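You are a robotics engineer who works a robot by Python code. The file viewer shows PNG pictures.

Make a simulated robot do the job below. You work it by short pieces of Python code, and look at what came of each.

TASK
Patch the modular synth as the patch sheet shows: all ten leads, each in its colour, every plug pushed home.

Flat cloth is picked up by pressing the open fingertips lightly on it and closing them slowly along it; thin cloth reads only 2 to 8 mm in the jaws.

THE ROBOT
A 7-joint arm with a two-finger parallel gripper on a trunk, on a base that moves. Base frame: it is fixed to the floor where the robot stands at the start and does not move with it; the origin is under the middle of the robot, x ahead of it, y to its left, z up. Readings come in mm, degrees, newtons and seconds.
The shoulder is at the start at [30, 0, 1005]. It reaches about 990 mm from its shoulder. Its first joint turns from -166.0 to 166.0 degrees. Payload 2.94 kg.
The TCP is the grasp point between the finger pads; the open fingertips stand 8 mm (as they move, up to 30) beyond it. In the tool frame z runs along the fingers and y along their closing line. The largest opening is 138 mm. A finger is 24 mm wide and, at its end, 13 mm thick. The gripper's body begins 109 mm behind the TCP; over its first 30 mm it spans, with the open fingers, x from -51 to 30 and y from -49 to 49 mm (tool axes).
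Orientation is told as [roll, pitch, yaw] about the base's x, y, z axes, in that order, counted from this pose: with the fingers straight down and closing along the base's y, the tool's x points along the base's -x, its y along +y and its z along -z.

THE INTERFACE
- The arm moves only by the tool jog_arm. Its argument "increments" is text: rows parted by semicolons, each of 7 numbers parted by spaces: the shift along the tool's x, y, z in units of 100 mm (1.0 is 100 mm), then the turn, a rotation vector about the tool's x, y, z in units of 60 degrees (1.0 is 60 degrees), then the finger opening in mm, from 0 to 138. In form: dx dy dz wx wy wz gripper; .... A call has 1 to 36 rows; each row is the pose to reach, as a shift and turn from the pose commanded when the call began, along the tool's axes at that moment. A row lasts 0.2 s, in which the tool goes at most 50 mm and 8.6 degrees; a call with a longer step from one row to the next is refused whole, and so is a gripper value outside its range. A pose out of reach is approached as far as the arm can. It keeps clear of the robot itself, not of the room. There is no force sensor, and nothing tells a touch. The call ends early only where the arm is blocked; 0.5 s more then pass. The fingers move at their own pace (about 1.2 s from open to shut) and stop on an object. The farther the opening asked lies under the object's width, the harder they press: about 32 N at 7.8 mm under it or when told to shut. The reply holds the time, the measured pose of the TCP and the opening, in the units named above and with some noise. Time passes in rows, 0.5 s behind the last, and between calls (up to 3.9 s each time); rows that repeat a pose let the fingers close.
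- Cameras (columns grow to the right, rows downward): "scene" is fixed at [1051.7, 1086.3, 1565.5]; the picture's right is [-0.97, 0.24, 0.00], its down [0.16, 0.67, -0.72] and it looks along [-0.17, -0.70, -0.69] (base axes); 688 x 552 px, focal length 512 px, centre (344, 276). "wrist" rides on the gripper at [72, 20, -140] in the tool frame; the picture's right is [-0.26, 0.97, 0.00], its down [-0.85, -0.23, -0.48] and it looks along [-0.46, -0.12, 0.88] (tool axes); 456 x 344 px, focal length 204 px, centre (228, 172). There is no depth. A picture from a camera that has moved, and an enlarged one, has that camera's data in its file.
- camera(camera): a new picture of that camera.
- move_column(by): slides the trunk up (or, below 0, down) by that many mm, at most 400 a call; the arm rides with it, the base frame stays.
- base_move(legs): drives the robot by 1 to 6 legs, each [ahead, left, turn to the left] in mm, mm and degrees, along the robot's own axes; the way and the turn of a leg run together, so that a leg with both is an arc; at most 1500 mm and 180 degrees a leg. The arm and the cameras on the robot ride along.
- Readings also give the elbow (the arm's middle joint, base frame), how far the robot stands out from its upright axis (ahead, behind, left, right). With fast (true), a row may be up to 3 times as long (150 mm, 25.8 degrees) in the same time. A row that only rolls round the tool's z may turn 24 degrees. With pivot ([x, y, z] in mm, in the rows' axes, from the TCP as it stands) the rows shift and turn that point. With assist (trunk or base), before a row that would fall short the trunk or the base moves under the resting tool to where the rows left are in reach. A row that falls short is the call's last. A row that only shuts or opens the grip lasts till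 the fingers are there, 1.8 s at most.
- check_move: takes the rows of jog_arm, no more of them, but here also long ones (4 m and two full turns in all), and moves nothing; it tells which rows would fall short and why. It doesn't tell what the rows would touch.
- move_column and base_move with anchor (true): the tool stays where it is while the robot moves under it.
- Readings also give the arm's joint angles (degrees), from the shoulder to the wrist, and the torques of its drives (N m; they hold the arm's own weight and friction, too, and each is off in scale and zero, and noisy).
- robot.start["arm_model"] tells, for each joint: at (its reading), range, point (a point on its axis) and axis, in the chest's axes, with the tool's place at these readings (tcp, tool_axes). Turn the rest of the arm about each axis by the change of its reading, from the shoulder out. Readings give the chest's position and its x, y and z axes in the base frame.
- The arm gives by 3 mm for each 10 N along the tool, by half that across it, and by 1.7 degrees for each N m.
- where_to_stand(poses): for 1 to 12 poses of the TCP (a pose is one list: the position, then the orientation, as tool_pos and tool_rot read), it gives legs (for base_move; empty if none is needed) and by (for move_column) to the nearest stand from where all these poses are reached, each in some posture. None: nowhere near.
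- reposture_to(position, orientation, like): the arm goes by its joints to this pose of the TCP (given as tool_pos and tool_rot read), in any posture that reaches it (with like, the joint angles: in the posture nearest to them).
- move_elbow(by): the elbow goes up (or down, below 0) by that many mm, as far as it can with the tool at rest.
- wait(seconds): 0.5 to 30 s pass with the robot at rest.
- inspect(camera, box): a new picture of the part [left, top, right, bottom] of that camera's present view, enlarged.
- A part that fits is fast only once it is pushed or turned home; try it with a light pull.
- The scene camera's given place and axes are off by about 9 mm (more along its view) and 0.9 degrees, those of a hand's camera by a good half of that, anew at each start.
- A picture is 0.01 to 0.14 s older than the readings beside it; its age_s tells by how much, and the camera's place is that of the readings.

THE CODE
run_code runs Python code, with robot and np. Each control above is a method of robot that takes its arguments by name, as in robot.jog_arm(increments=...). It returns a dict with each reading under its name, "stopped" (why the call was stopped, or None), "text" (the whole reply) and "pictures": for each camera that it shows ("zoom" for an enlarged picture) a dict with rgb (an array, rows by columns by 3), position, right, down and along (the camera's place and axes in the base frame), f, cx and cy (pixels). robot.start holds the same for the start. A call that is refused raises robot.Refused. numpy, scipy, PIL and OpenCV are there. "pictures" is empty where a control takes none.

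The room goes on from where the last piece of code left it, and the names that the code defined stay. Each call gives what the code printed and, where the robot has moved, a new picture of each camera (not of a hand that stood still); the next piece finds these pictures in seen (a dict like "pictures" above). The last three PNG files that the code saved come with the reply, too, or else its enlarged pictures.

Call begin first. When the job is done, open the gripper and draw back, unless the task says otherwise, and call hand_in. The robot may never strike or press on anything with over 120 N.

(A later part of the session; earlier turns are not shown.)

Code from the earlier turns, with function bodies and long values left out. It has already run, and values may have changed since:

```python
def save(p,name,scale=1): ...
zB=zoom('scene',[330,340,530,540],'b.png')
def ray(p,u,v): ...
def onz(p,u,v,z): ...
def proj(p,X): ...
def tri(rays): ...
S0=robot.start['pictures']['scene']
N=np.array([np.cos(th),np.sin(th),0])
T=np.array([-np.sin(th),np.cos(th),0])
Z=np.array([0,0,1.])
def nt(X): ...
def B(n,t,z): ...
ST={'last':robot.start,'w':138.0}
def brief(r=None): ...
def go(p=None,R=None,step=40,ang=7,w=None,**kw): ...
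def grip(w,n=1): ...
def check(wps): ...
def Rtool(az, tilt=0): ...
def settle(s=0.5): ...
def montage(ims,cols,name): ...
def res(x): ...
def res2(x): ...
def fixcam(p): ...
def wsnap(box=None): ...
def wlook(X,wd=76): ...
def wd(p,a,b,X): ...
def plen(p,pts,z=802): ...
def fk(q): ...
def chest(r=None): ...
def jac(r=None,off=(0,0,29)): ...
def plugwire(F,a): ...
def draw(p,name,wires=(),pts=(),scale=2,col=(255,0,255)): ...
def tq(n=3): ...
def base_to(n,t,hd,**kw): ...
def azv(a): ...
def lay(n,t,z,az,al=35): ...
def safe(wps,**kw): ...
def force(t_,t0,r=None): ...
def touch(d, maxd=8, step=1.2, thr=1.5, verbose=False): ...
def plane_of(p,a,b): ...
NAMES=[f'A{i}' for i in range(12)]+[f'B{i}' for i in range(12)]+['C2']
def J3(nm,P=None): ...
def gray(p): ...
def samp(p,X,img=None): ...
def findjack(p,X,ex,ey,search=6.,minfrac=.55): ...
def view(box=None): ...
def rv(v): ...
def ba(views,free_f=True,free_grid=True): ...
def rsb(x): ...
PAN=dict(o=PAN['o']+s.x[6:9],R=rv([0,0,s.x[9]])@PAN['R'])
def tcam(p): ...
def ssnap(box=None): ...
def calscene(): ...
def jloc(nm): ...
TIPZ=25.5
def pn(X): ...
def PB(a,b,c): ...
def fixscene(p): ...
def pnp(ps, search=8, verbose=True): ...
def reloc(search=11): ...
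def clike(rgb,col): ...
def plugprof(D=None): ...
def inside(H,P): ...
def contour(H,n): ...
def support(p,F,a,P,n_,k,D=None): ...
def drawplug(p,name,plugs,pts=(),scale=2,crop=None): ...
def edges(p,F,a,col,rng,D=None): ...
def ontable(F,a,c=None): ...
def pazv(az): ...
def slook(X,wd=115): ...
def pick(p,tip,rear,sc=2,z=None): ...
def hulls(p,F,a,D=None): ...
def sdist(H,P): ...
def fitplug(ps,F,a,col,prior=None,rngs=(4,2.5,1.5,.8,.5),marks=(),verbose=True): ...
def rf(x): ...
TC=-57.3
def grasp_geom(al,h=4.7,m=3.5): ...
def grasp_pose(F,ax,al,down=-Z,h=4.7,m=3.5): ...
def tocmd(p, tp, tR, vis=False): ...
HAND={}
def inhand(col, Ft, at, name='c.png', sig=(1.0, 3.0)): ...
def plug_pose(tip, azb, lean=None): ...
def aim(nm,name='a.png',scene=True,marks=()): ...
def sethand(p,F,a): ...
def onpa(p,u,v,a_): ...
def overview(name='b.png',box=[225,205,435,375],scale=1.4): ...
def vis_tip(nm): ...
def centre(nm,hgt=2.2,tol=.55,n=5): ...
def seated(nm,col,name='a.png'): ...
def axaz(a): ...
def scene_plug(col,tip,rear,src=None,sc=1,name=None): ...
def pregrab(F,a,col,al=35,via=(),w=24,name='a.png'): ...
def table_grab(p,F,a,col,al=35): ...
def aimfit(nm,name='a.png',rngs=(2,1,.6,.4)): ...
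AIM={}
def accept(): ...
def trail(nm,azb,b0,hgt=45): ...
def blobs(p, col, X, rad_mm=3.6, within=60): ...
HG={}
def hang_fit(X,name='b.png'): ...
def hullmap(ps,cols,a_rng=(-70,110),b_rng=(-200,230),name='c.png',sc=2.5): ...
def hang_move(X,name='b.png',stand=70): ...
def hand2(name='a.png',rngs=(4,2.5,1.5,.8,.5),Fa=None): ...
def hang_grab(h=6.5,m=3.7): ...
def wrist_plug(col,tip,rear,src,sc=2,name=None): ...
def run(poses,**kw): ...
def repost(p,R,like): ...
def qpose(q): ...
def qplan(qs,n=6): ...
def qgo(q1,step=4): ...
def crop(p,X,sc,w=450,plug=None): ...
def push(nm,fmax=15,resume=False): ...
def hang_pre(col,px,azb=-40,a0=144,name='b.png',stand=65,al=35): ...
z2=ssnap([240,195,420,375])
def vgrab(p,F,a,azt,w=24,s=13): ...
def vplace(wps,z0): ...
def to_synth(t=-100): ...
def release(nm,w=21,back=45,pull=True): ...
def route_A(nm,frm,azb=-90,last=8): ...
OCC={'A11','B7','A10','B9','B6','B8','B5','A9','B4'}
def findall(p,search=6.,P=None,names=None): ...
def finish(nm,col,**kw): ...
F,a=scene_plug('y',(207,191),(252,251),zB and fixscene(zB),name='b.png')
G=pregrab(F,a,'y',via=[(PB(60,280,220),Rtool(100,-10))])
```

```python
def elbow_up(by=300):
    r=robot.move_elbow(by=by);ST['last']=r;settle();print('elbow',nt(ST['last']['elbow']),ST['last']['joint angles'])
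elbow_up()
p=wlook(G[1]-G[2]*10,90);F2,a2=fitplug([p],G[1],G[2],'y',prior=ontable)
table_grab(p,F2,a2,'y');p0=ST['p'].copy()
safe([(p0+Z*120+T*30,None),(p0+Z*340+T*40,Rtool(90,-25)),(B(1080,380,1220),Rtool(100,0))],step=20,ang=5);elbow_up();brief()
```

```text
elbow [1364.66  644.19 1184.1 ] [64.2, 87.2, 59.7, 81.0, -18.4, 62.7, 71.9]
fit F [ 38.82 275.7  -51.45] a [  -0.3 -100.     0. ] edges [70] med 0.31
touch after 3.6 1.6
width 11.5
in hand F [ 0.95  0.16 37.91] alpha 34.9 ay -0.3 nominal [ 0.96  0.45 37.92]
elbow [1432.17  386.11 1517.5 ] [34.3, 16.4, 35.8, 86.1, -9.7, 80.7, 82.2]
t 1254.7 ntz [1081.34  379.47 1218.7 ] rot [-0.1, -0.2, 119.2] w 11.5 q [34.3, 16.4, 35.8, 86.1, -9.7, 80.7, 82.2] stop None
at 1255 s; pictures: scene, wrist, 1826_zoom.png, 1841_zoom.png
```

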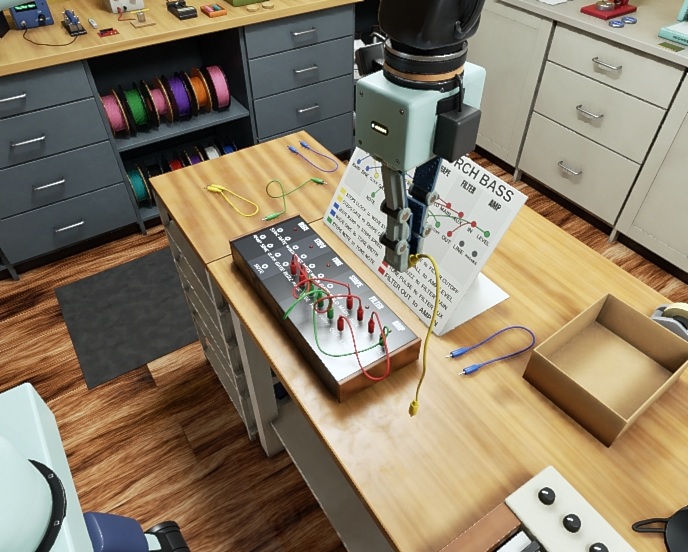

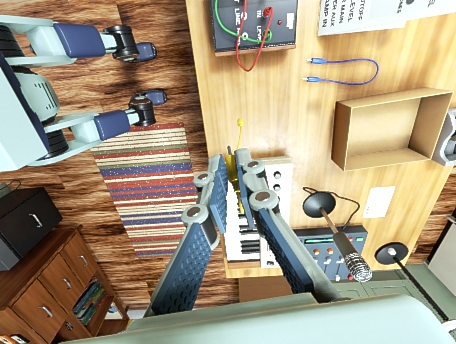

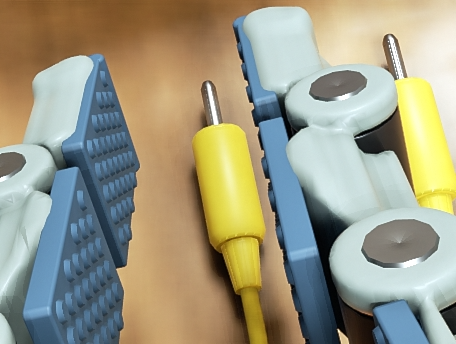

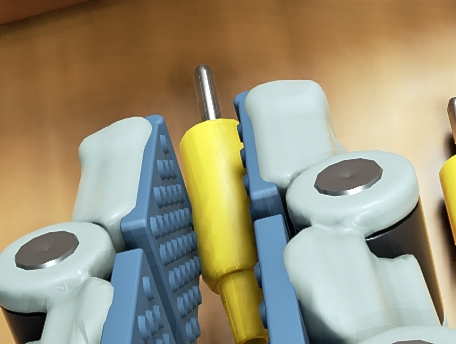

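```python
def from_right(t=0):
    safe([(B(1130,350,1230),Rtool(100,0))],step=20)
    base_to(1660,330,180);base_to(1660,t,180)
    safe([(PB(195,-120,345),Rtool(100,15))],step=20,ang=5);base_to(1615,t,180);settle(1);reloc();brief()
from_right()
trail('B3',268,-130);aimfit('B3');po=overview(box=[225,205,420,385],scale=1)
```

```text
base [1657.98  327.37    0.  ] -180.0 None [500.0, 283.0, 283.0, 283.0] chest [1457.6, 859.3, 1178.1]
base [1663.61   -4.97    0.  ] -179.70000000000002 None [500.0, 283.0, 283.0, 283.0] chest [1570.0, 548.6, 1177.7]
base [1610.22   -2.71    0.  ] -179.9 None [501.0, 283.0, 283.0, 283.0] chest [1522.2, 535.1, 1177.7]
pnp n 13 shift [-0.52  0.57 -0.7 ] turn [-0.05 -0.06 -0.02] med res 0.56
panel [1015.     69.31  858.6 ] -0.35657591661745175
t 1276.7 ntz [1160.54  -44.72 1203.2 ] rot [-0.1, -14.9, 119.7] w 11.5 q [21.0, 9.8, 41.1, 98.4, -21.5, 77.7, 104.9] stop None
t 1291.8 ntz [1034.41  -36.78  913.3 ] rot [0.5, -34.8, 106.8] w 11.5 q [-2.0, 58.2, 27.5, 80.0, -57.7, 75.2, 144.1] stop None
pnp n 13 shift [-0.21  0.19 -0.3 ] turn [-0.04  0.    0.15] med res 0.47
by hand model: tip [-0.23 -0.5   8.26] axis [ -0.07  -0.3  -57.3 ]
fit F [ 20.76 -85.75  22.63] a [   0.1   -1.4 -100. ] edges [31, 61] med 0.42
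tip [-0.23 -0.94  8.83]
at 1293 s; pictures: scene, wrist, a.png, b.png
```

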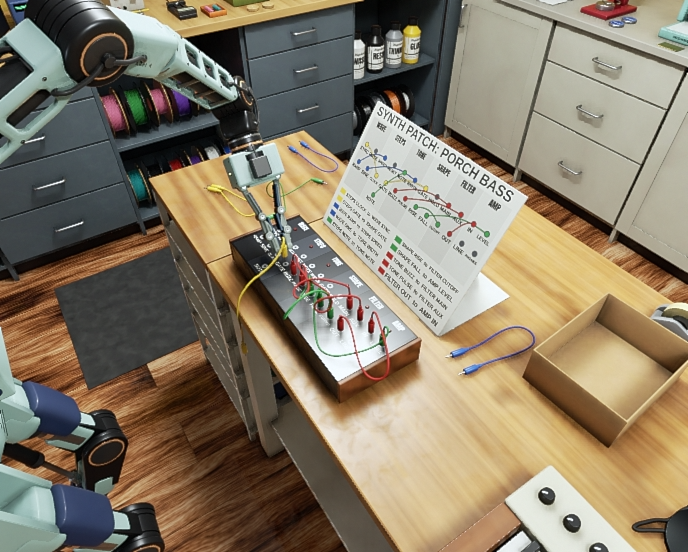

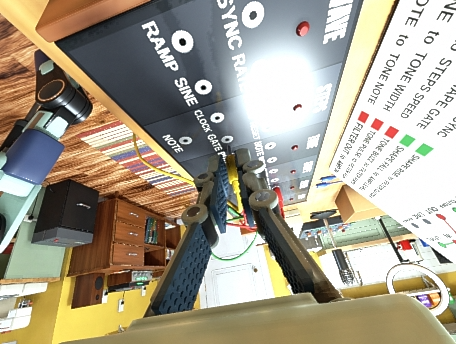

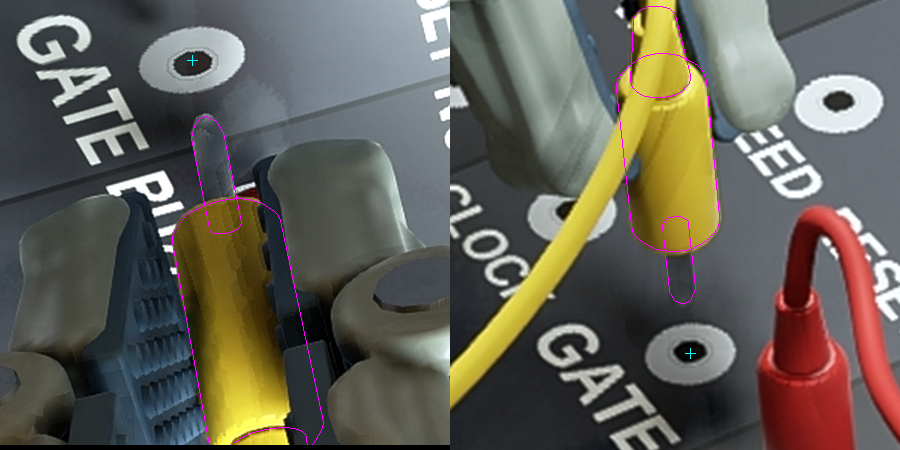

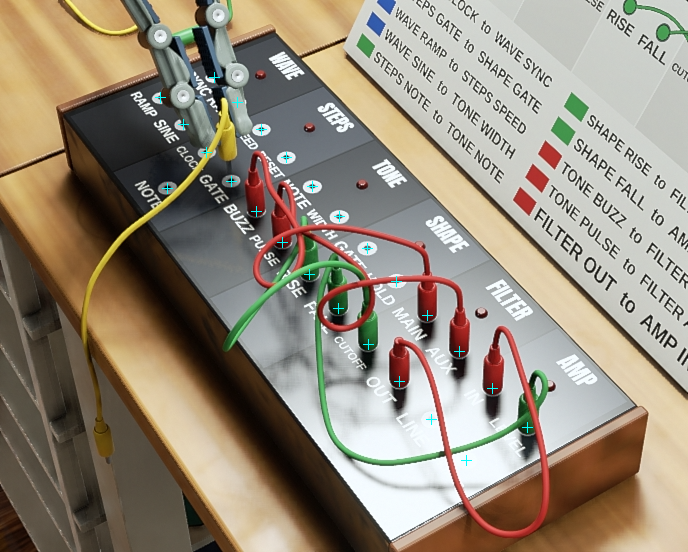

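```python
accept()
if finish('B3','y'): hang_pre('y',(246,352),azb=-40,a0=143)
```

```text
hand [ 0.89  0.18 37.26] 35.4
centre [-0.23 -0.93  8.84]
centre [ 1.24 -0.54  1.39]
centre [-0.44  0.51  1.35]
centre [-0.42  0.54  2.35]
centre [-0.14 -0.86  2.23]
N/depth -0/-0.8 1/-2.5 3/-3.7 2/-6.3 3/-7.1 6/-8.2 7/-8.9 7/-12.0 8/-13.6 11/-13.5 15/-13.6 tip [ -0.05   0.13 -13.62] f [ 0.43 -0.72 15.01]
pull 3.1 N, tip [ -0.03   0.08 -13.58]
B3 seat [-0.05  0.12  0.28] [  0.12  -0.55 -57.3 ]
no blob in scene
guess [ 143.    -71.23 -199.85]
t 1333.7 ntz [1219.53  -59.03  690.8 ] rot [0.2, -35.0, 159.0] w 39.5 q [-86.3, 91.9, -43.9, 126.1, -40.2, -22.3, 155.8] stop None
blobs [array([218.77, 200.82])] []
fit F [ 140.92  -62.44 -199.88] a [  -0.7   -0.  -100. ] edges [25, 10] med 0.1
at 1334 s; pictures: scene, wrist, a.png, b.png
```

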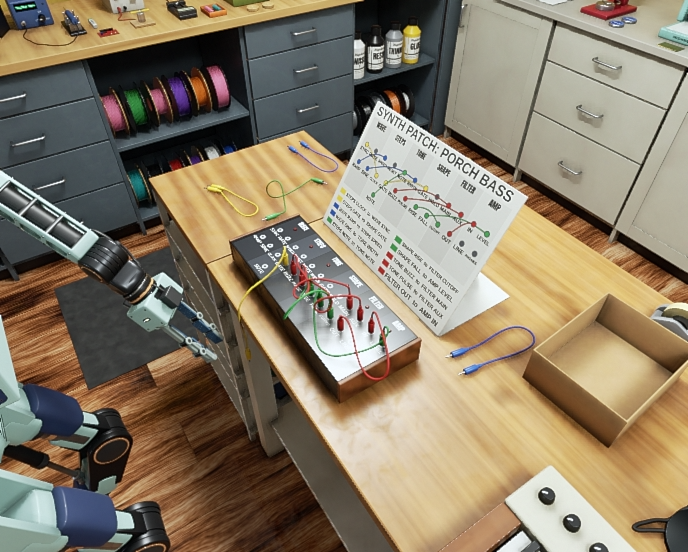

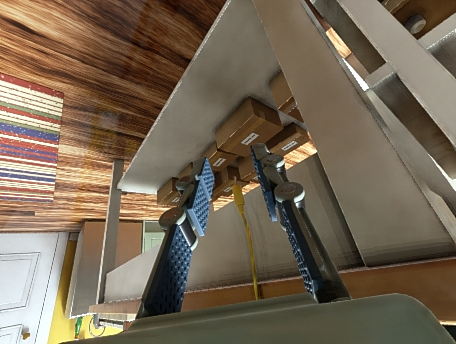

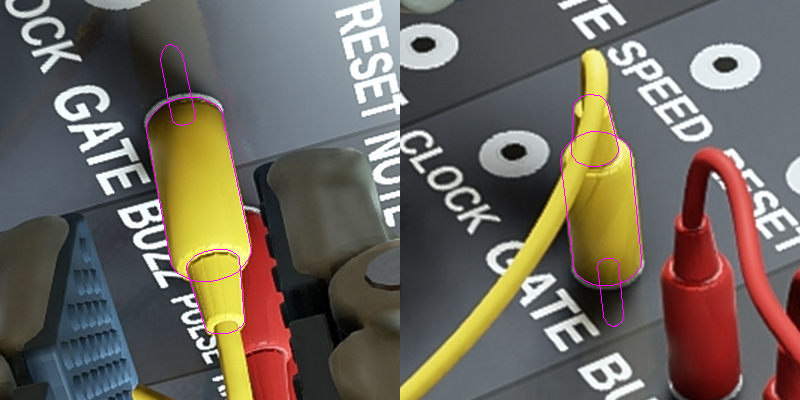

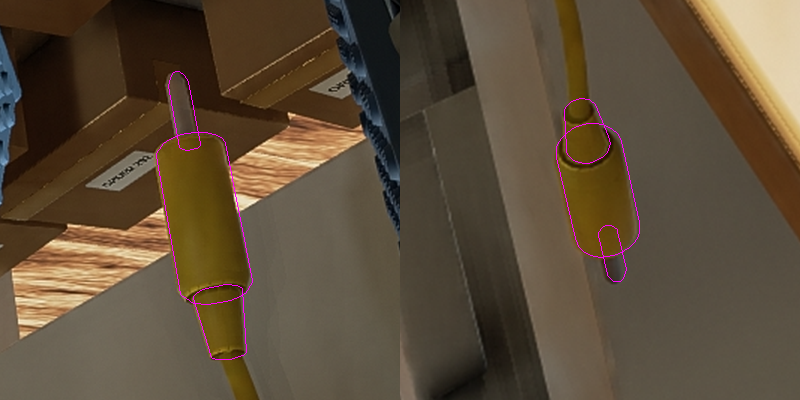

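```python
pz=HG['pz'];ps_=slook(HG['F'])
for p in (pz,ps_):
    for s_ in (-5,-13,-20): u=proj(p,HG['F']+HG['a']*s_).astype(int);print(p['rgb'][u[1]-2:u[1]+3,u[0]-2:u[0]+3].mean((0,1)),end=' ')
    u=proj(p,HG['F']).astype(int);print('bg',p['rgb'][u[1]-2:u[1]+3,u[0]+35:u[0]+40].mean((0,1)))
_cl=clike
def clike(rgb,col):
    if col!='y': return _cl(rgb,col)
    f=rgb.astype(np.float32)+4;R_,G_,B_=f[...,0],f[...,1],f[...,2];M=f.max(2)
    bright=_cl(rgb,'y');v=(G_-B_)/(M+15)-.6*np.clip(R_-G_,0,None)/(M+15);dark=np.clip((v-.16)/.2,0,1)
    w=np.clip((170-M)/40,0,1);return bright*(1-w)+dark*w
for p in (pz,ps_): p.pop('Ly',None)
F1,a1=fitplug([pz,ps_],HG['F'],HG['a'],'y',rngs=(1.5,.8,.5));HG.update(F=F1,a=a1)
montage([drawplug(pz,None,[(F1,a1)],scale=1.5,crop=(F1-10*a1,400,400)),drawplug(ps_,None,[(F1,a1)],scale=2,crop=(F1-10*a1,400,400))],2,'b.png')
```

```text
[92.8  68.84 11.76] [97.   75.   12.56] [103.76  82.6   18.52] bg [72.44 49.28 26.4 ]
[97.72 70.4  12.  ] [95.2  69.48 11.68] [78.32 56.4  11.04] bg [85.04 77.48 64.36]
fit F [ 141.13  -62.25 -199.47] a [  -2.     0.7 -100. ] edges [74, 57] med 0.59
at 1334 s; pictures: b.png
```

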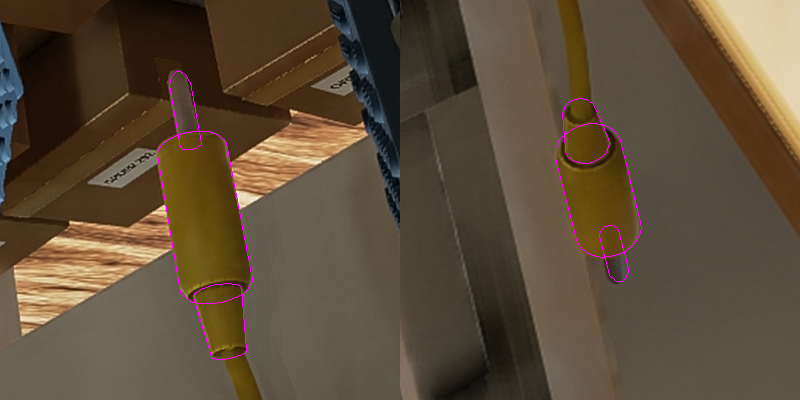

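```python
hang_grab();route_A('A6','B3')
```

```text
in tool [ 4.25  2.11 35.75] 38.7 want [ 3.94  0.45 36.08]
width 11.6
t 1356.6 ntz [994.55  65.57 910.7 ] rot [-0.1, -38.6, 109.0] w 11.6 q [-25.4, 59.5, -26.0, 76.0, -18.9, 56.4, 112.1] stop None
pnp n 6 shift [ 0.29 -0.08  0.12] turn [ 0.05 -0.03 -0.05] med res 0.33
by hand model: tip [ 0.19 -1.32  7.14] axis [  0.11  -0.1  -57.3 ]
fit F [-20.84  14.55  21.57] a [   0.4    1.5 -100. ] edges [30, 60] med 0.49
tip [ 0.22 -2.24  7.77]
at 1357 s; pictures: scene, wrist, a.png, b.png
```

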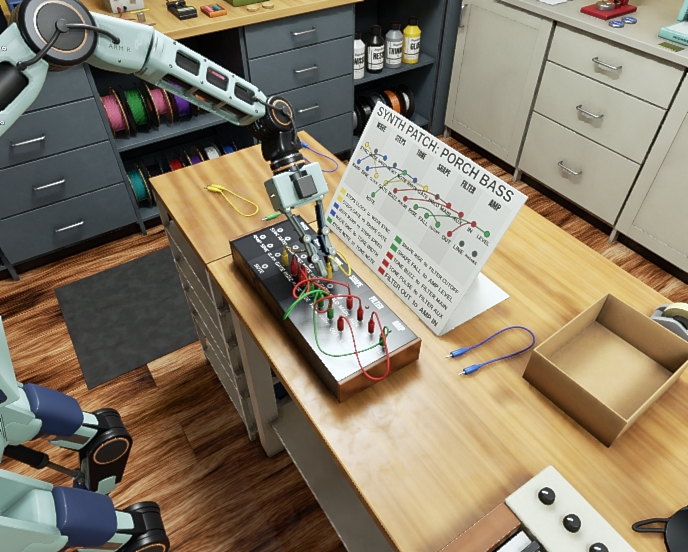

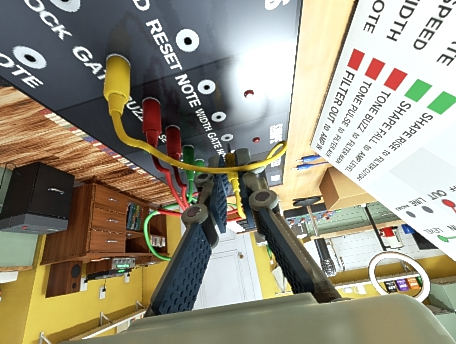

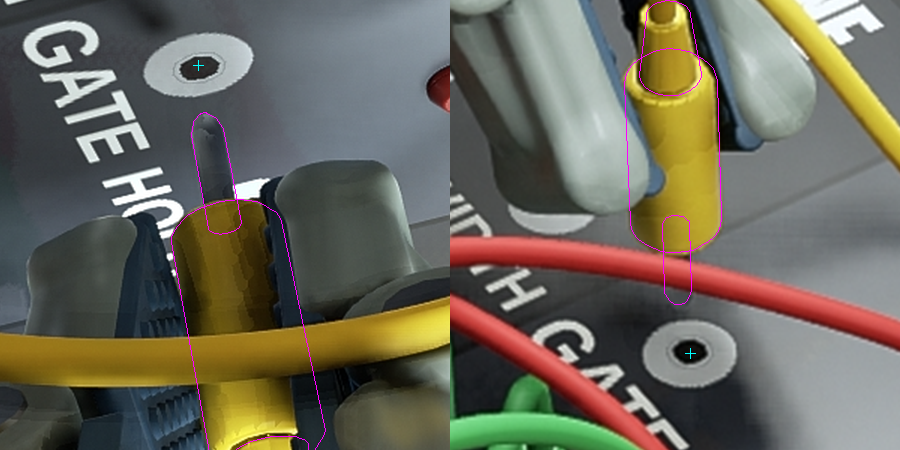

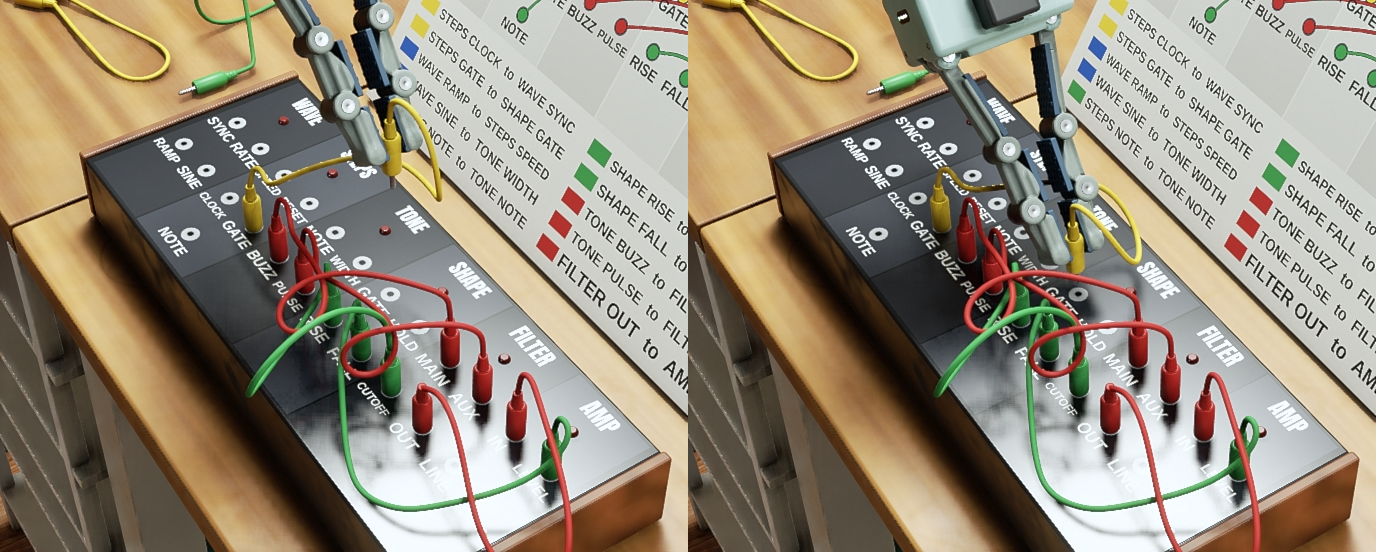

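```python
accept();azb=-90
safe([plug_pose(PB(-21,15,70),azb),plug_pose(PB(-10,-60,140),azb),plug_pose(PB(0,-170,130),azb),plug_pose(PB(-20,-260,80),azb),plug_pose(PB(-90,-200,110),azb),plug_pose(PB(-90,-80,150),azb)],step=15);settle();z1=ssnap([215,160,405,350])
safe([plug_pose(PB(-60,10,130),azb),plug_pose(PB(-25,25,95),azb)],step=15);settle();z2=ssnap([215,160,405,350]);montage([z1,z2],2,'b.png')
```

```text
hand [ 4.45  0.36 34.87] 37.7
Traceback (most recent call last):
  File "code120", line 3, in <module>
    safe([plug_pose(PB(-21,15,70),azb),plug_pose(PB(-10,-60,140),azb),plug_pose(PB(0,-170,130),azb),plug_pose(PB(-20,-260,80),azb),plug_pose(PB(-90,-200,110),azb),plug_pose(PB(-90,-80,150),azb)],step=15);settle();z1=ssnap([215,160,405,350])
    ~~~~^^^^^^^^^^^^^^^^^^^^^^^^^^^^^^^^^^^^^^^^^^^^^^^^^^^^^^^^^^^^^^^^^^^^^^^^^^^^^^^^^^^^^^^^^^^^^^^^^^^^^^^^^^^^^^^^^^^^^^^^^^^^^^^^^^^^^^^^^^^^^^^^^^^^^^^^^^^^^^^^^^^^^^^^^^^^^^^^^^^^^^^^^^^^^^^^^^^
  File "code28", line 4, in safe
    if 'every row' not in t_: raise RuntimeError(t_)
                              ^^^^^^^^^^^^^^^^^^^^^^
RuntimeError: would fall short: row 5, 6 (row 5: the arm is stretched; short by 58.0 mm and 0.0 degrees; another posture of the arm reaches the last pose; with assist the robot looks for a place from which the rows are in reach)
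at 1357 s; pictures: scene, wrist
```

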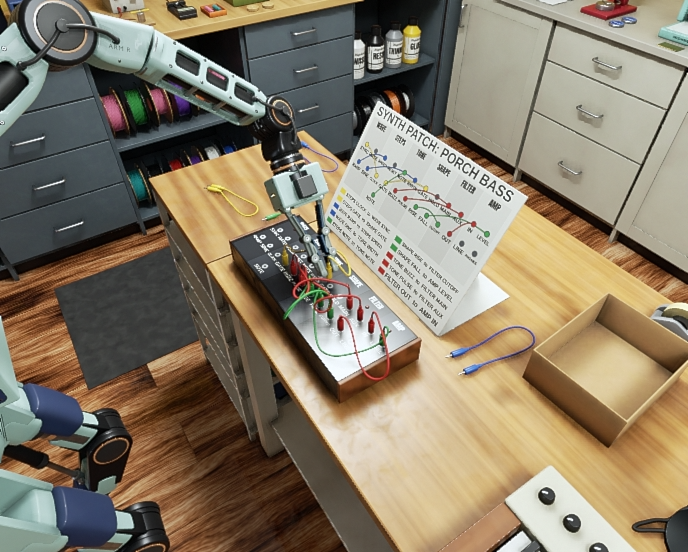

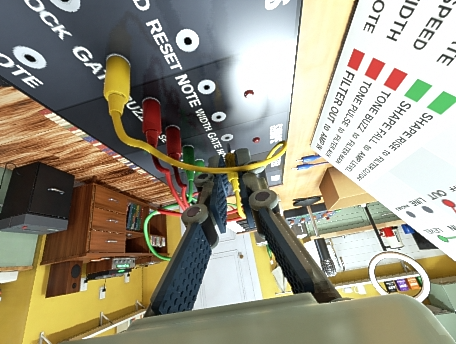

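```python
safe([plug_pose(PB(-21,10,75),azb)],step=12)
base_to(1530,-100,180,anchor=True);reloc();brief()
safe([plug_pose(PB(-10,-60,140),azb),plug_pose(PB(0,-170,130),azb),plug_pose(PB(-15,-255,80),azb),plug_pose(PB(-85,-195,110),azb),plug_pose(PB(-90,-80,150),azb)],step=15);settle();z1=ssnap([215,160,405,350])
safe([plug_pose(PB(-60,10,130),azb),plug_pose(PB(-25,25,95),azb)],step=15);settle();z2=ssnap([215,160,405,350]);montage([z1,z2],2,'b.png')
```

```text
base [1535.49  -96.62    0.  ] -180.0 None [590.0, 283.0, 283.0, 283.0] chest [1479.4, 418.4, 1165.0]
pnp n 4 shift [ 0.06  0.06 -0.33] turn [0.   0.   0.09] med res 0.17
panel [1014.91   69.22  858.93] -0.4460514258997361
t 1362.5 ntz [994.25  59.32 979.3 ] rot [-0.3, -37.6, 109.2] w 11.6 q [-24.7, 42.2, -32.1, 99.4, -23.8, 45.8, 107.1] stop None
at 1376 s; pictures: scene, wrist, b.png
```

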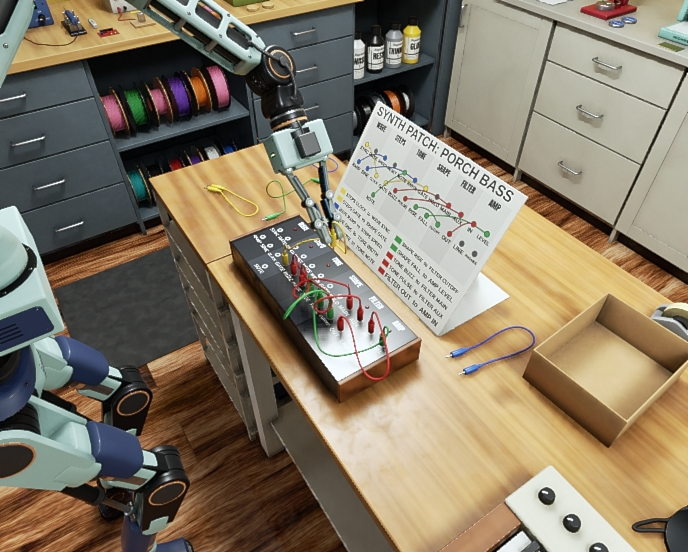

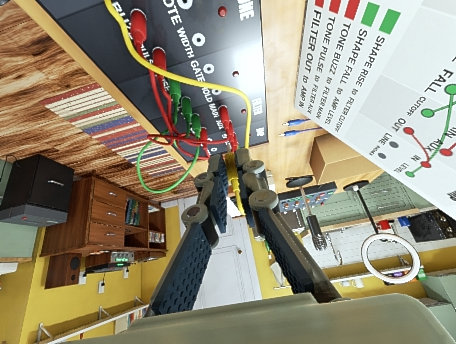

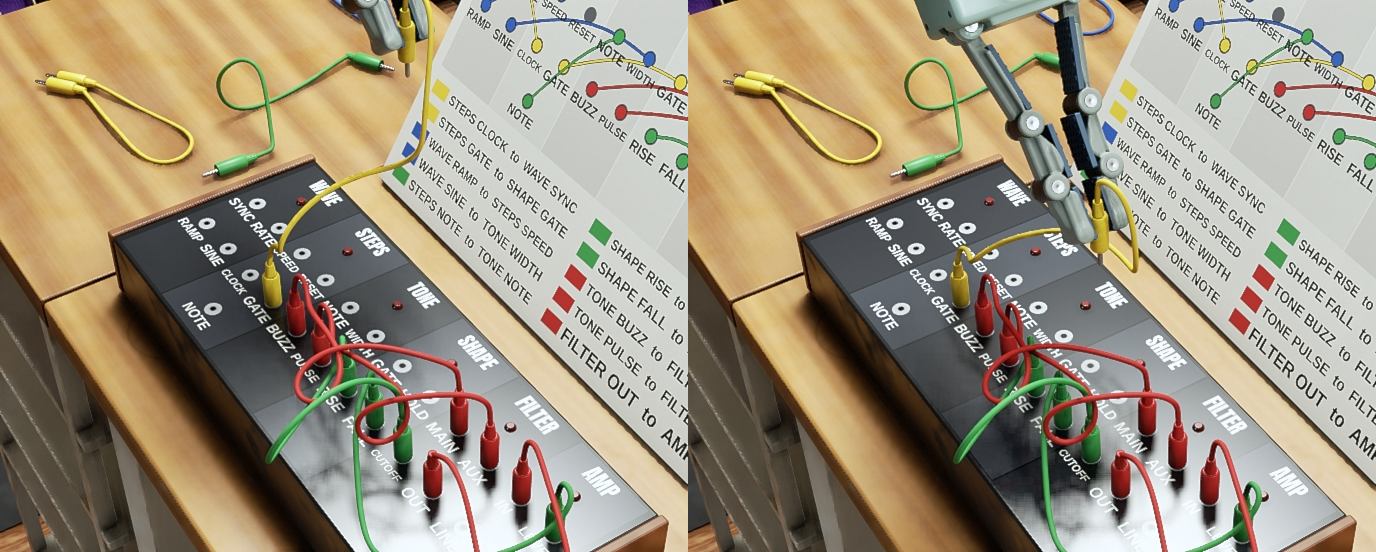

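```python
print(check([plug_pose(PB(-40,10,120),-120),plug_pose(PB(-50,10,120),-150),plug_pose(J3('A6')+Z*8,-150)]))
safe([plug_pose(PB(-45,0,125),-120),plug_pose(PB(-60,0,125),-145)],step=15,ang=4);settle();brief();z1=ssnap([215,160,405,350]);save(z1,'b.png')
```

```text
every row is in reach
t 1380.1 ntz [ 940.96   61.23 1028.3 ] rot [0.6, -37.7, 53.7] w 11.6 q [-2.2, 71.8, -31.9, 27.7, 1.7, 109.4, 129.8] stop None
at 1380 s; pictures: scene, wrist, b.png
```

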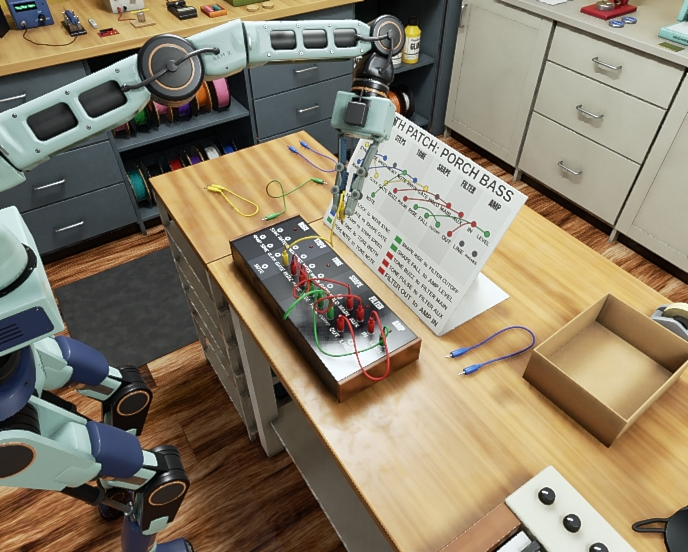

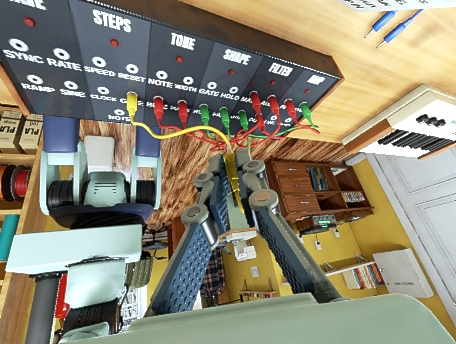

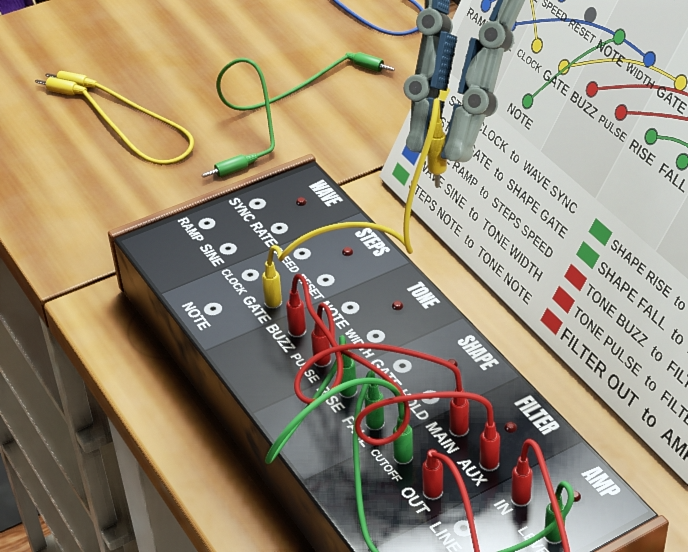

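```python
azb=-140
safe([plug_pose(PB(-48,12,70),azb),plug_pose(PB(-40,17,22),azb),plug_pose(J3('A6')+Z*9,azb)],step=8,ang=3);settle(1);brief();aimfit('A6');z1=ssnap([225,190,405,370]);save(z1,'b.png')
```

```text
t 1385.7 ntz [981.95  76.16 912.2 ] rot [0.9, -37.9, 58.4] w 11.6 q [-8.9, 68.5, -31.7, 58.0, 0.7, 83.0, 129.7] stop None
pnp n 11 shift [-0.37 -0.41  0.45] turn [-0.06  0.01 -0.08] med res 0.27
by hand model: tip [0.79 1.29 8.88] axis [ -0.24   0.43 -57.3 ]
fit F [-20.91  17.9   22.97] a [  -2.9    1.3 -100. ] edges [32, 34] med 0.51
tip [-0.3   1.08  9.18]
at 1386 s; pictures: scene, wrist, a.png, b.png
```

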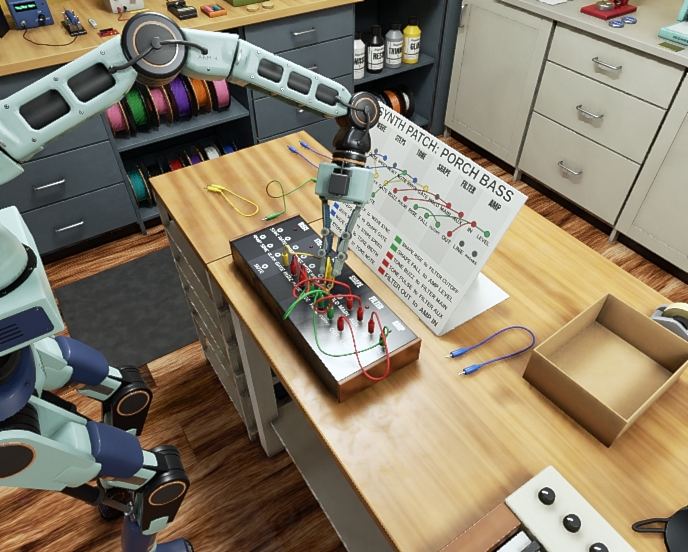

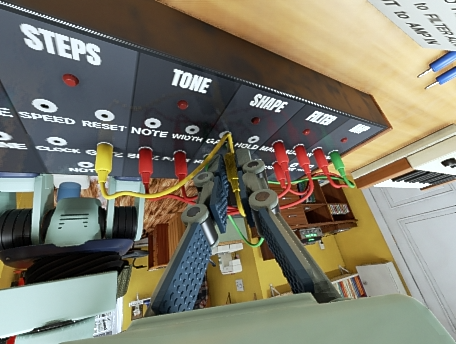

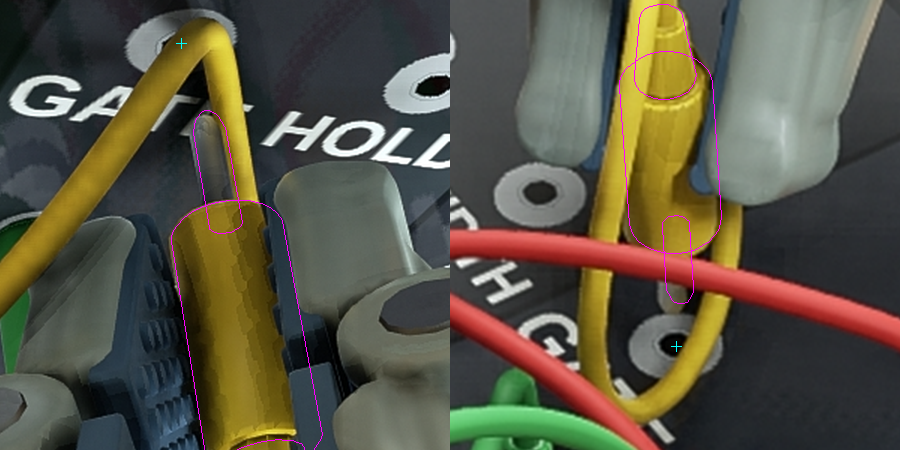

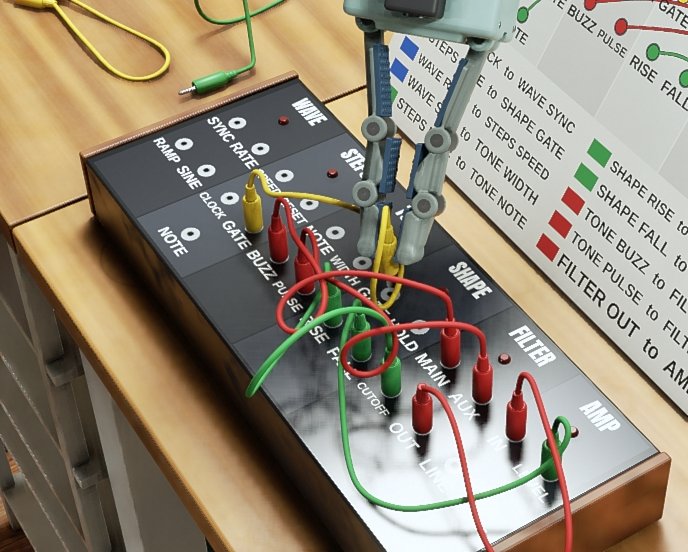

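```python
safe([plug_pose(PB(-40,17,25),azb),plug_pose(PB(-48,12,70),azb),plug_pose(PB(-55,0,125),azb),plug_pose(PB(-40,0,130),-115),plug_pose(PB(-20,10,120),-90),plug_pose(PB(-15,20,70),-90)],step=10,ang=3)
azb=-90
safe([plug_pose(PB(-17,20,25),azb),plug_pose(J3('A6')+Z*8,azb)],step=8);settle(1);brief();aimfit('A6');z1=ssnap([225,190,405,370]);save(z1,'b.png')
```

```text
t 1399.5 ntz [994.56  69.81 910.6 ] rot [0.4, -37.7, 108.7] w 11.6 q [-23.4, 50.4, -31.8, 99.3, -22.6, 38.2, 110.4] stop None
pnp n 6 shift [-0.46  0.28  0.64] turn [ 0.03 -0.04 -0.08] med res 0.21
by hand model: tip [-0.36  2.07  7.82] axis [ -0.13   0.01 -57.3 ]
fit F [-21.57  18.39  23.25] a [ -2.8  -6.8 -99.7] edges [22, 58] med 0.6
tip [-0.96  0.44  9.48]
at 1400 s; pictures: scene, wrist, a.png, b.png
```

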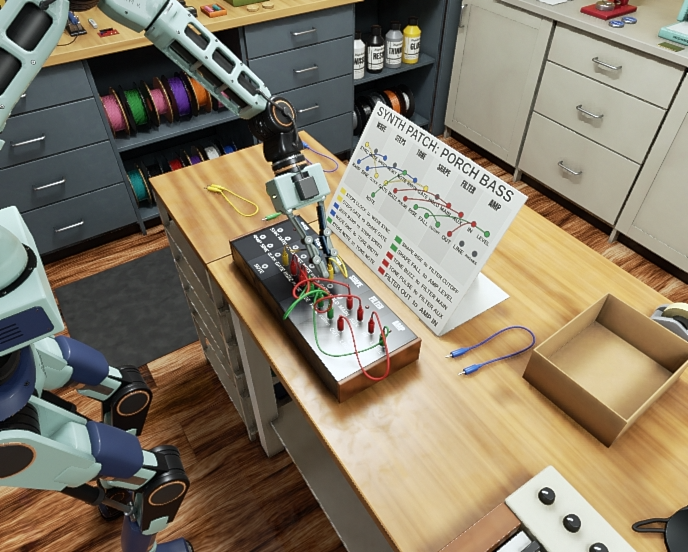

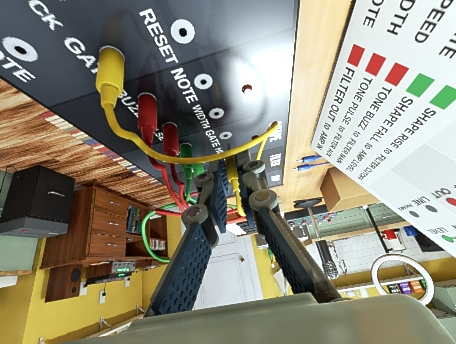

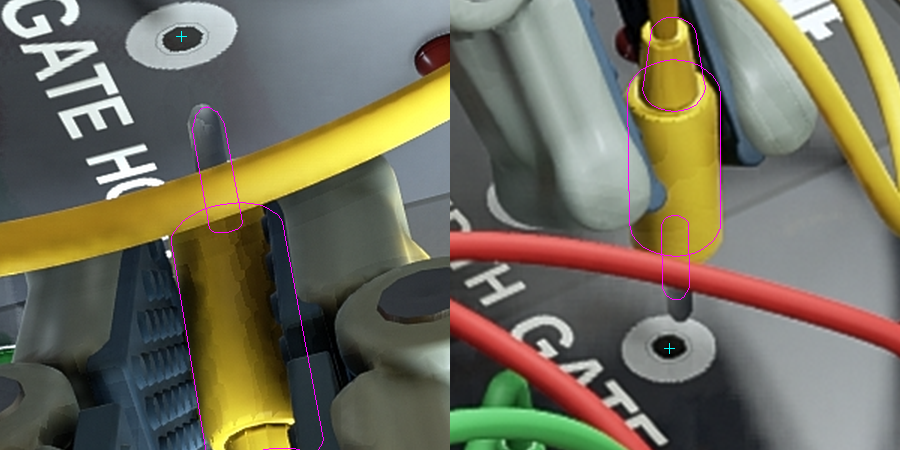

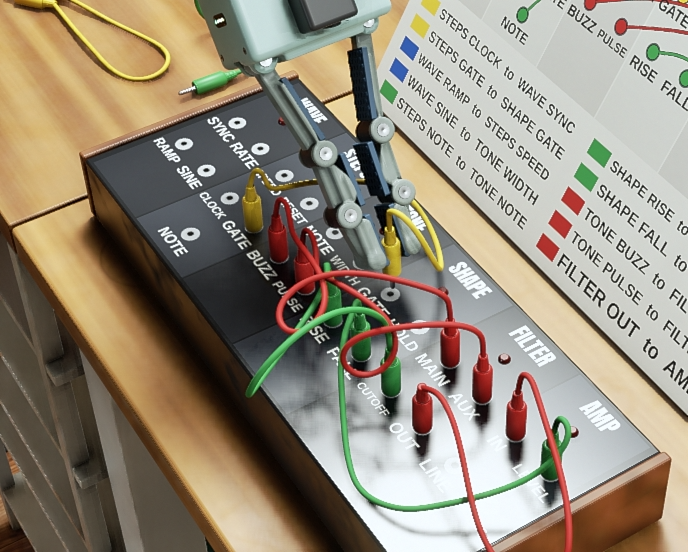

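```python
def marks(w,s_):
    pz,ps,F=AIM['pz'],AIM['ps'],AIM['F'];u1=(np.array(w)-225)/1.5+proj(pz,F);u2=(np.array(s_)-[675,225])/2.5+proj(ps,F);return u1,u2
u1,u2=marks((202.5,105),(680,319));X,e=tri([ray(AIM['pz'],*u1),ray(AIM['ps'],*u2)]);print((X-J3('A6'))@PAN['R'],e)
pz=AIM['pz'];print('hand model',(pz['vp']+pz['vR']@(HAND['F']+HAND['a']*13.8)-J3('A6'))@PAN['R'])
F=pz['vp']+pz['vR']@HAND['F'];a=pz['vR']@HAND['a']
F1,a1=fitplug([pz,AIM['ps']],F,a,'y',rngs=(.8,.5),marks=[(pz,13.6,u1),(AIM['ps'],13.4,u2)]);print((F1+13.8*a1-J3('A6'))@PAN['R'])
montage([drawplug(pz,None,[(F1,a1)],scale=1.5,crop=(F1,450,450)),drawplug(AIM['ps'],None,[(F1,a1)],scale=2.5,crop=(F1,450,450))],2,'a.png')
```

```text
[-0.4   2.64  7.45] [0.2, 0.2]
hand model [-0.36  2.07  7.82]
fit F [-21.66  17.96  22.97] a [ -3.1  -8.7 -99.6] edges [22, 56] med 0.52
[-1.08 -0.25  9.22]
at 1400 s; pictures: a.png
```

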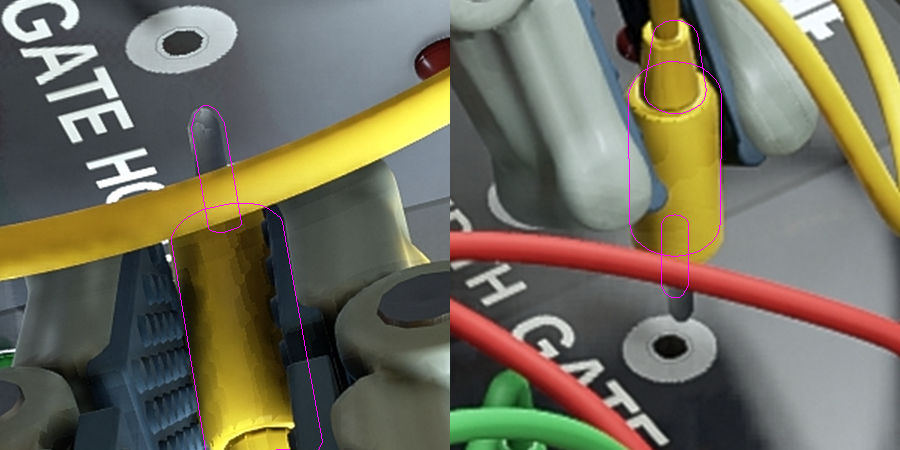

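```python
sethand(pz,F+PAN['R']@[0,.35,-.2],a)
if finish('A6','y'):
    go(ST['p']+Z*70-T*10,step=10);settle(1);po=overview(box=[235,205,420,385],scale=1)
```

```text
hand [ 4.29  0.36 35.24] 37.7
centre [-0.35  2.43  7.6 ]
centre [0.62 0.01 2.88]
centre [0.56 0.03 1.87]
centre [-0.32 -0.16  2.05]
N/depth 0/-1.7 1/-3.2 3/-4.2 2/-6.6 5/-7.9 6/-8.6 9/-9.5 7/-12.3 9/-13.8 14/-13.8 tip [ -0.19  -0.13 -13.79] f [-0.56 -1.2  13.51]
pull 3.2 N, tip [ -0.16  -0.2  -13.78]
A6 seat [-0.   -0.    0.29] [ -0.16   1.58 -57.28]
at 1430 s; pictures: scene, wrist, a.png, b.png
```

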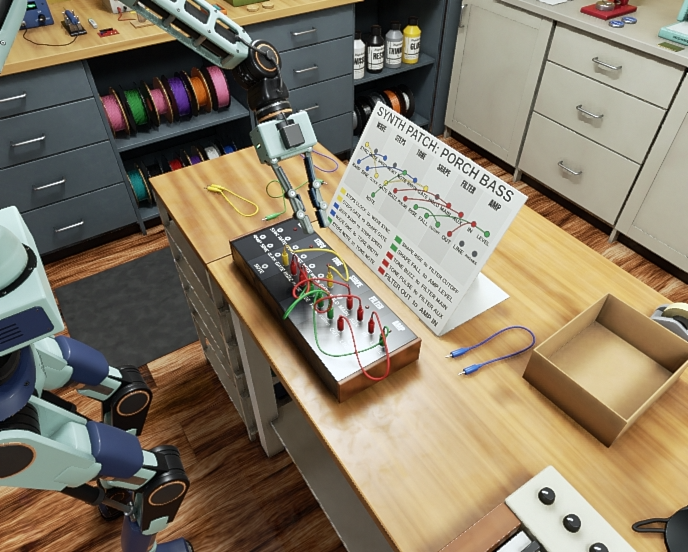

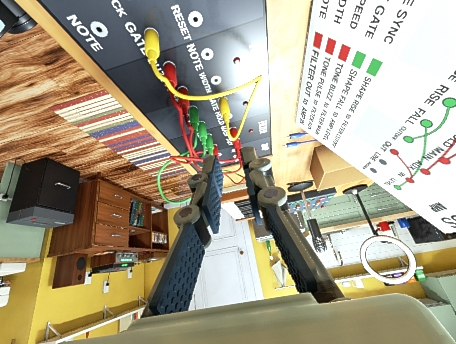

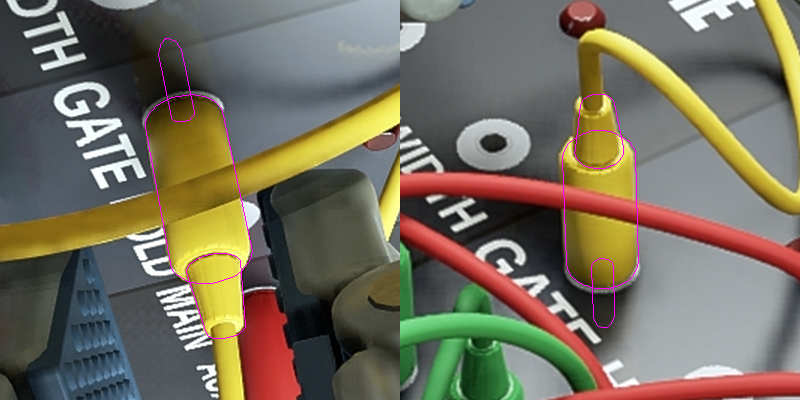

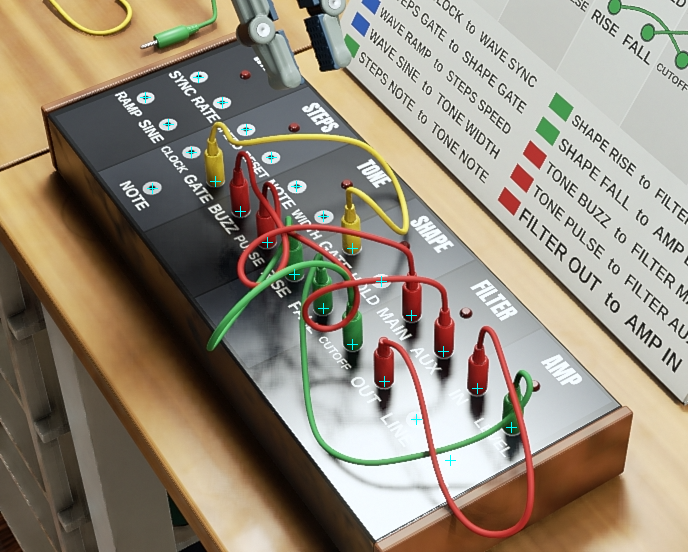

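```python
fixscene(S0)
for n,(u,v) in dict(leg=(540,915),legL=(522,880),cab=(505,880),cab2=(410,720)).items(): print(n,pn(onz(S0,u/2,v/2,0)))
safe([(PB(0,-150,220),Rtool(120,15)),(PB(40,-330,200),Rtool(150,0))],step=30,w=60);elbow_up()
base_to(1540,-270,180)
safe([(PB(30,-210,170),Rtool(150,15))]);reloc()
safe([(B(1010,-400,950),Rtool(140,0))]);settle(1);brief();pv=wsnap([108,40,348,221]);save(pv,'b.png',2)
```

```text
leg [ 114.63 -162.02 -858.93]
legL [ 111.51 -232.4  -858.93]
cab [ 134.93 -247.75 -858.93]
cab2 [ 141.43 -638.65 -858.93]
elbow [1353.93 -161.81 1485.1 ] [-23.4, 21.6, -4.4, 100.3, 1.7, 58.3, 48.2]
base [1534.82 -269.51    0.  ] -179.9 None [533.0, 283.0, 283.0, 283.0] chest [1541.1, 255.2, 1162.2]
pnp n 10 shift [ 0.1  -0.12  0.82] turn [ 0.01 -0.05 -0.  ] med res 0.57
panel [1014.8    69.34  858.11] -0.4437105618475621
t 1442.8 ntz [1008.63 -401.42  949.9 ] rot [-0.1, -0.1, 159.8] w 59.6 q [-20.4, 35.8, -7.7, 97.5, 6.0, 47.1, 49.8] stop None
at 1443 s; pictures: scene, wrist, b.png
```

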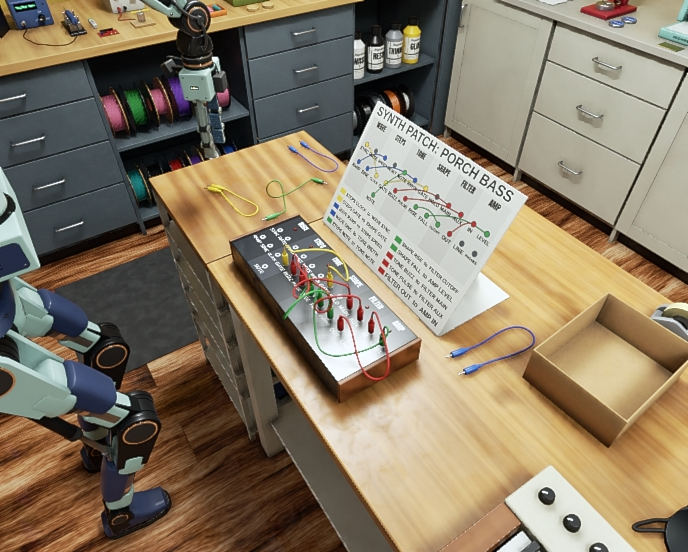

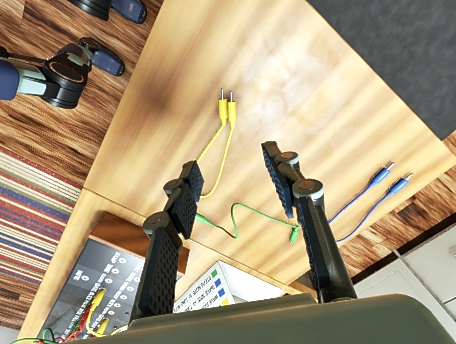

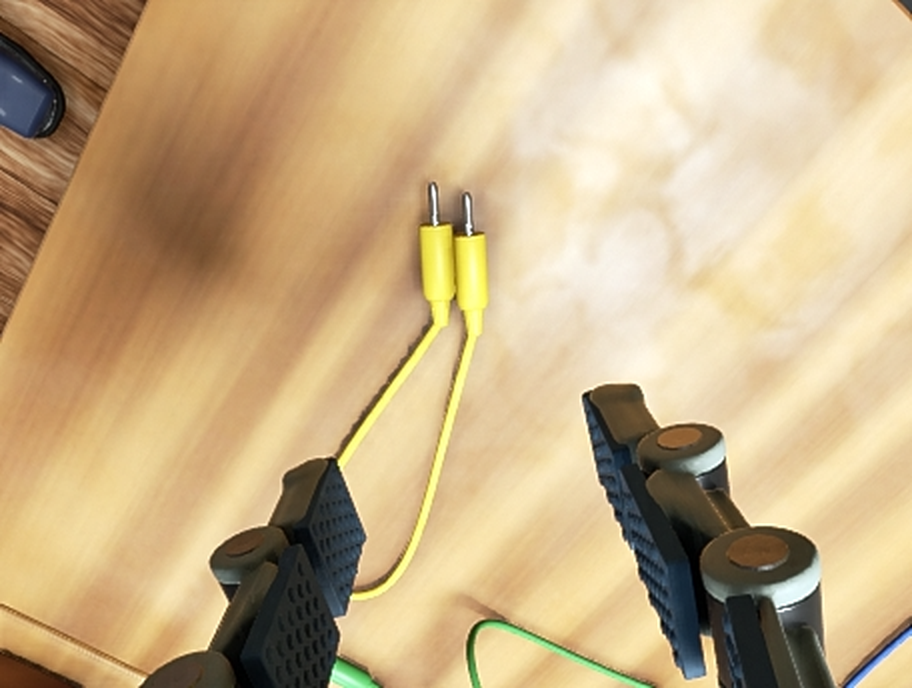

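```python
zt=PAN['o'][2]+TC
A_=onz(pv,430/2,336/2,zt+3);B_=onz(pv,342/2,462/2,zt+2);d=(A_-B_)/np.linalg.norm(A_-B_);print(nt(A_),nt(B_),axaz(d),nt(onz(pv,430/2,490/2,zt+2)))
gp=B_.copy();gp[2]=zt+TIPZ+2;cp,cR=tocmd(pv,gp,Rtool(axaz(d)+180,0))
safe([(cp+Z*40,cR),(cp+Z*4,cR)],step=15,w=14);print(touch(-Z,10));go(ST['p']+Z*1.3);grip(7);grip(0);print(ST['last']['width'])
z0=ST['p'][2];p0=ST['p'].copy()
safe([(p0+Z*10,None),(p0+Z*10+N*55+T*25,None),(p0+Z*1+N*55+T*25,None)],step=8);grip(16);go(ST['p']+Z*40,step=12)
safe([(B(1010,-400,950),Rtool(140,0))],w=60);settle(1);pv=wsnap([108,40,348,221]);save(pv,'b.png',2)
```

```text
[1017.66 -391.09  803.81] [1017.64 -325.74  802.81] -89.98283301490325 [ 980.43 -335.78  802.81]
(6.0, np.float64(4.94315607787596))
1.8
at 1461 s; pictures: scene, wrist, b.png
```

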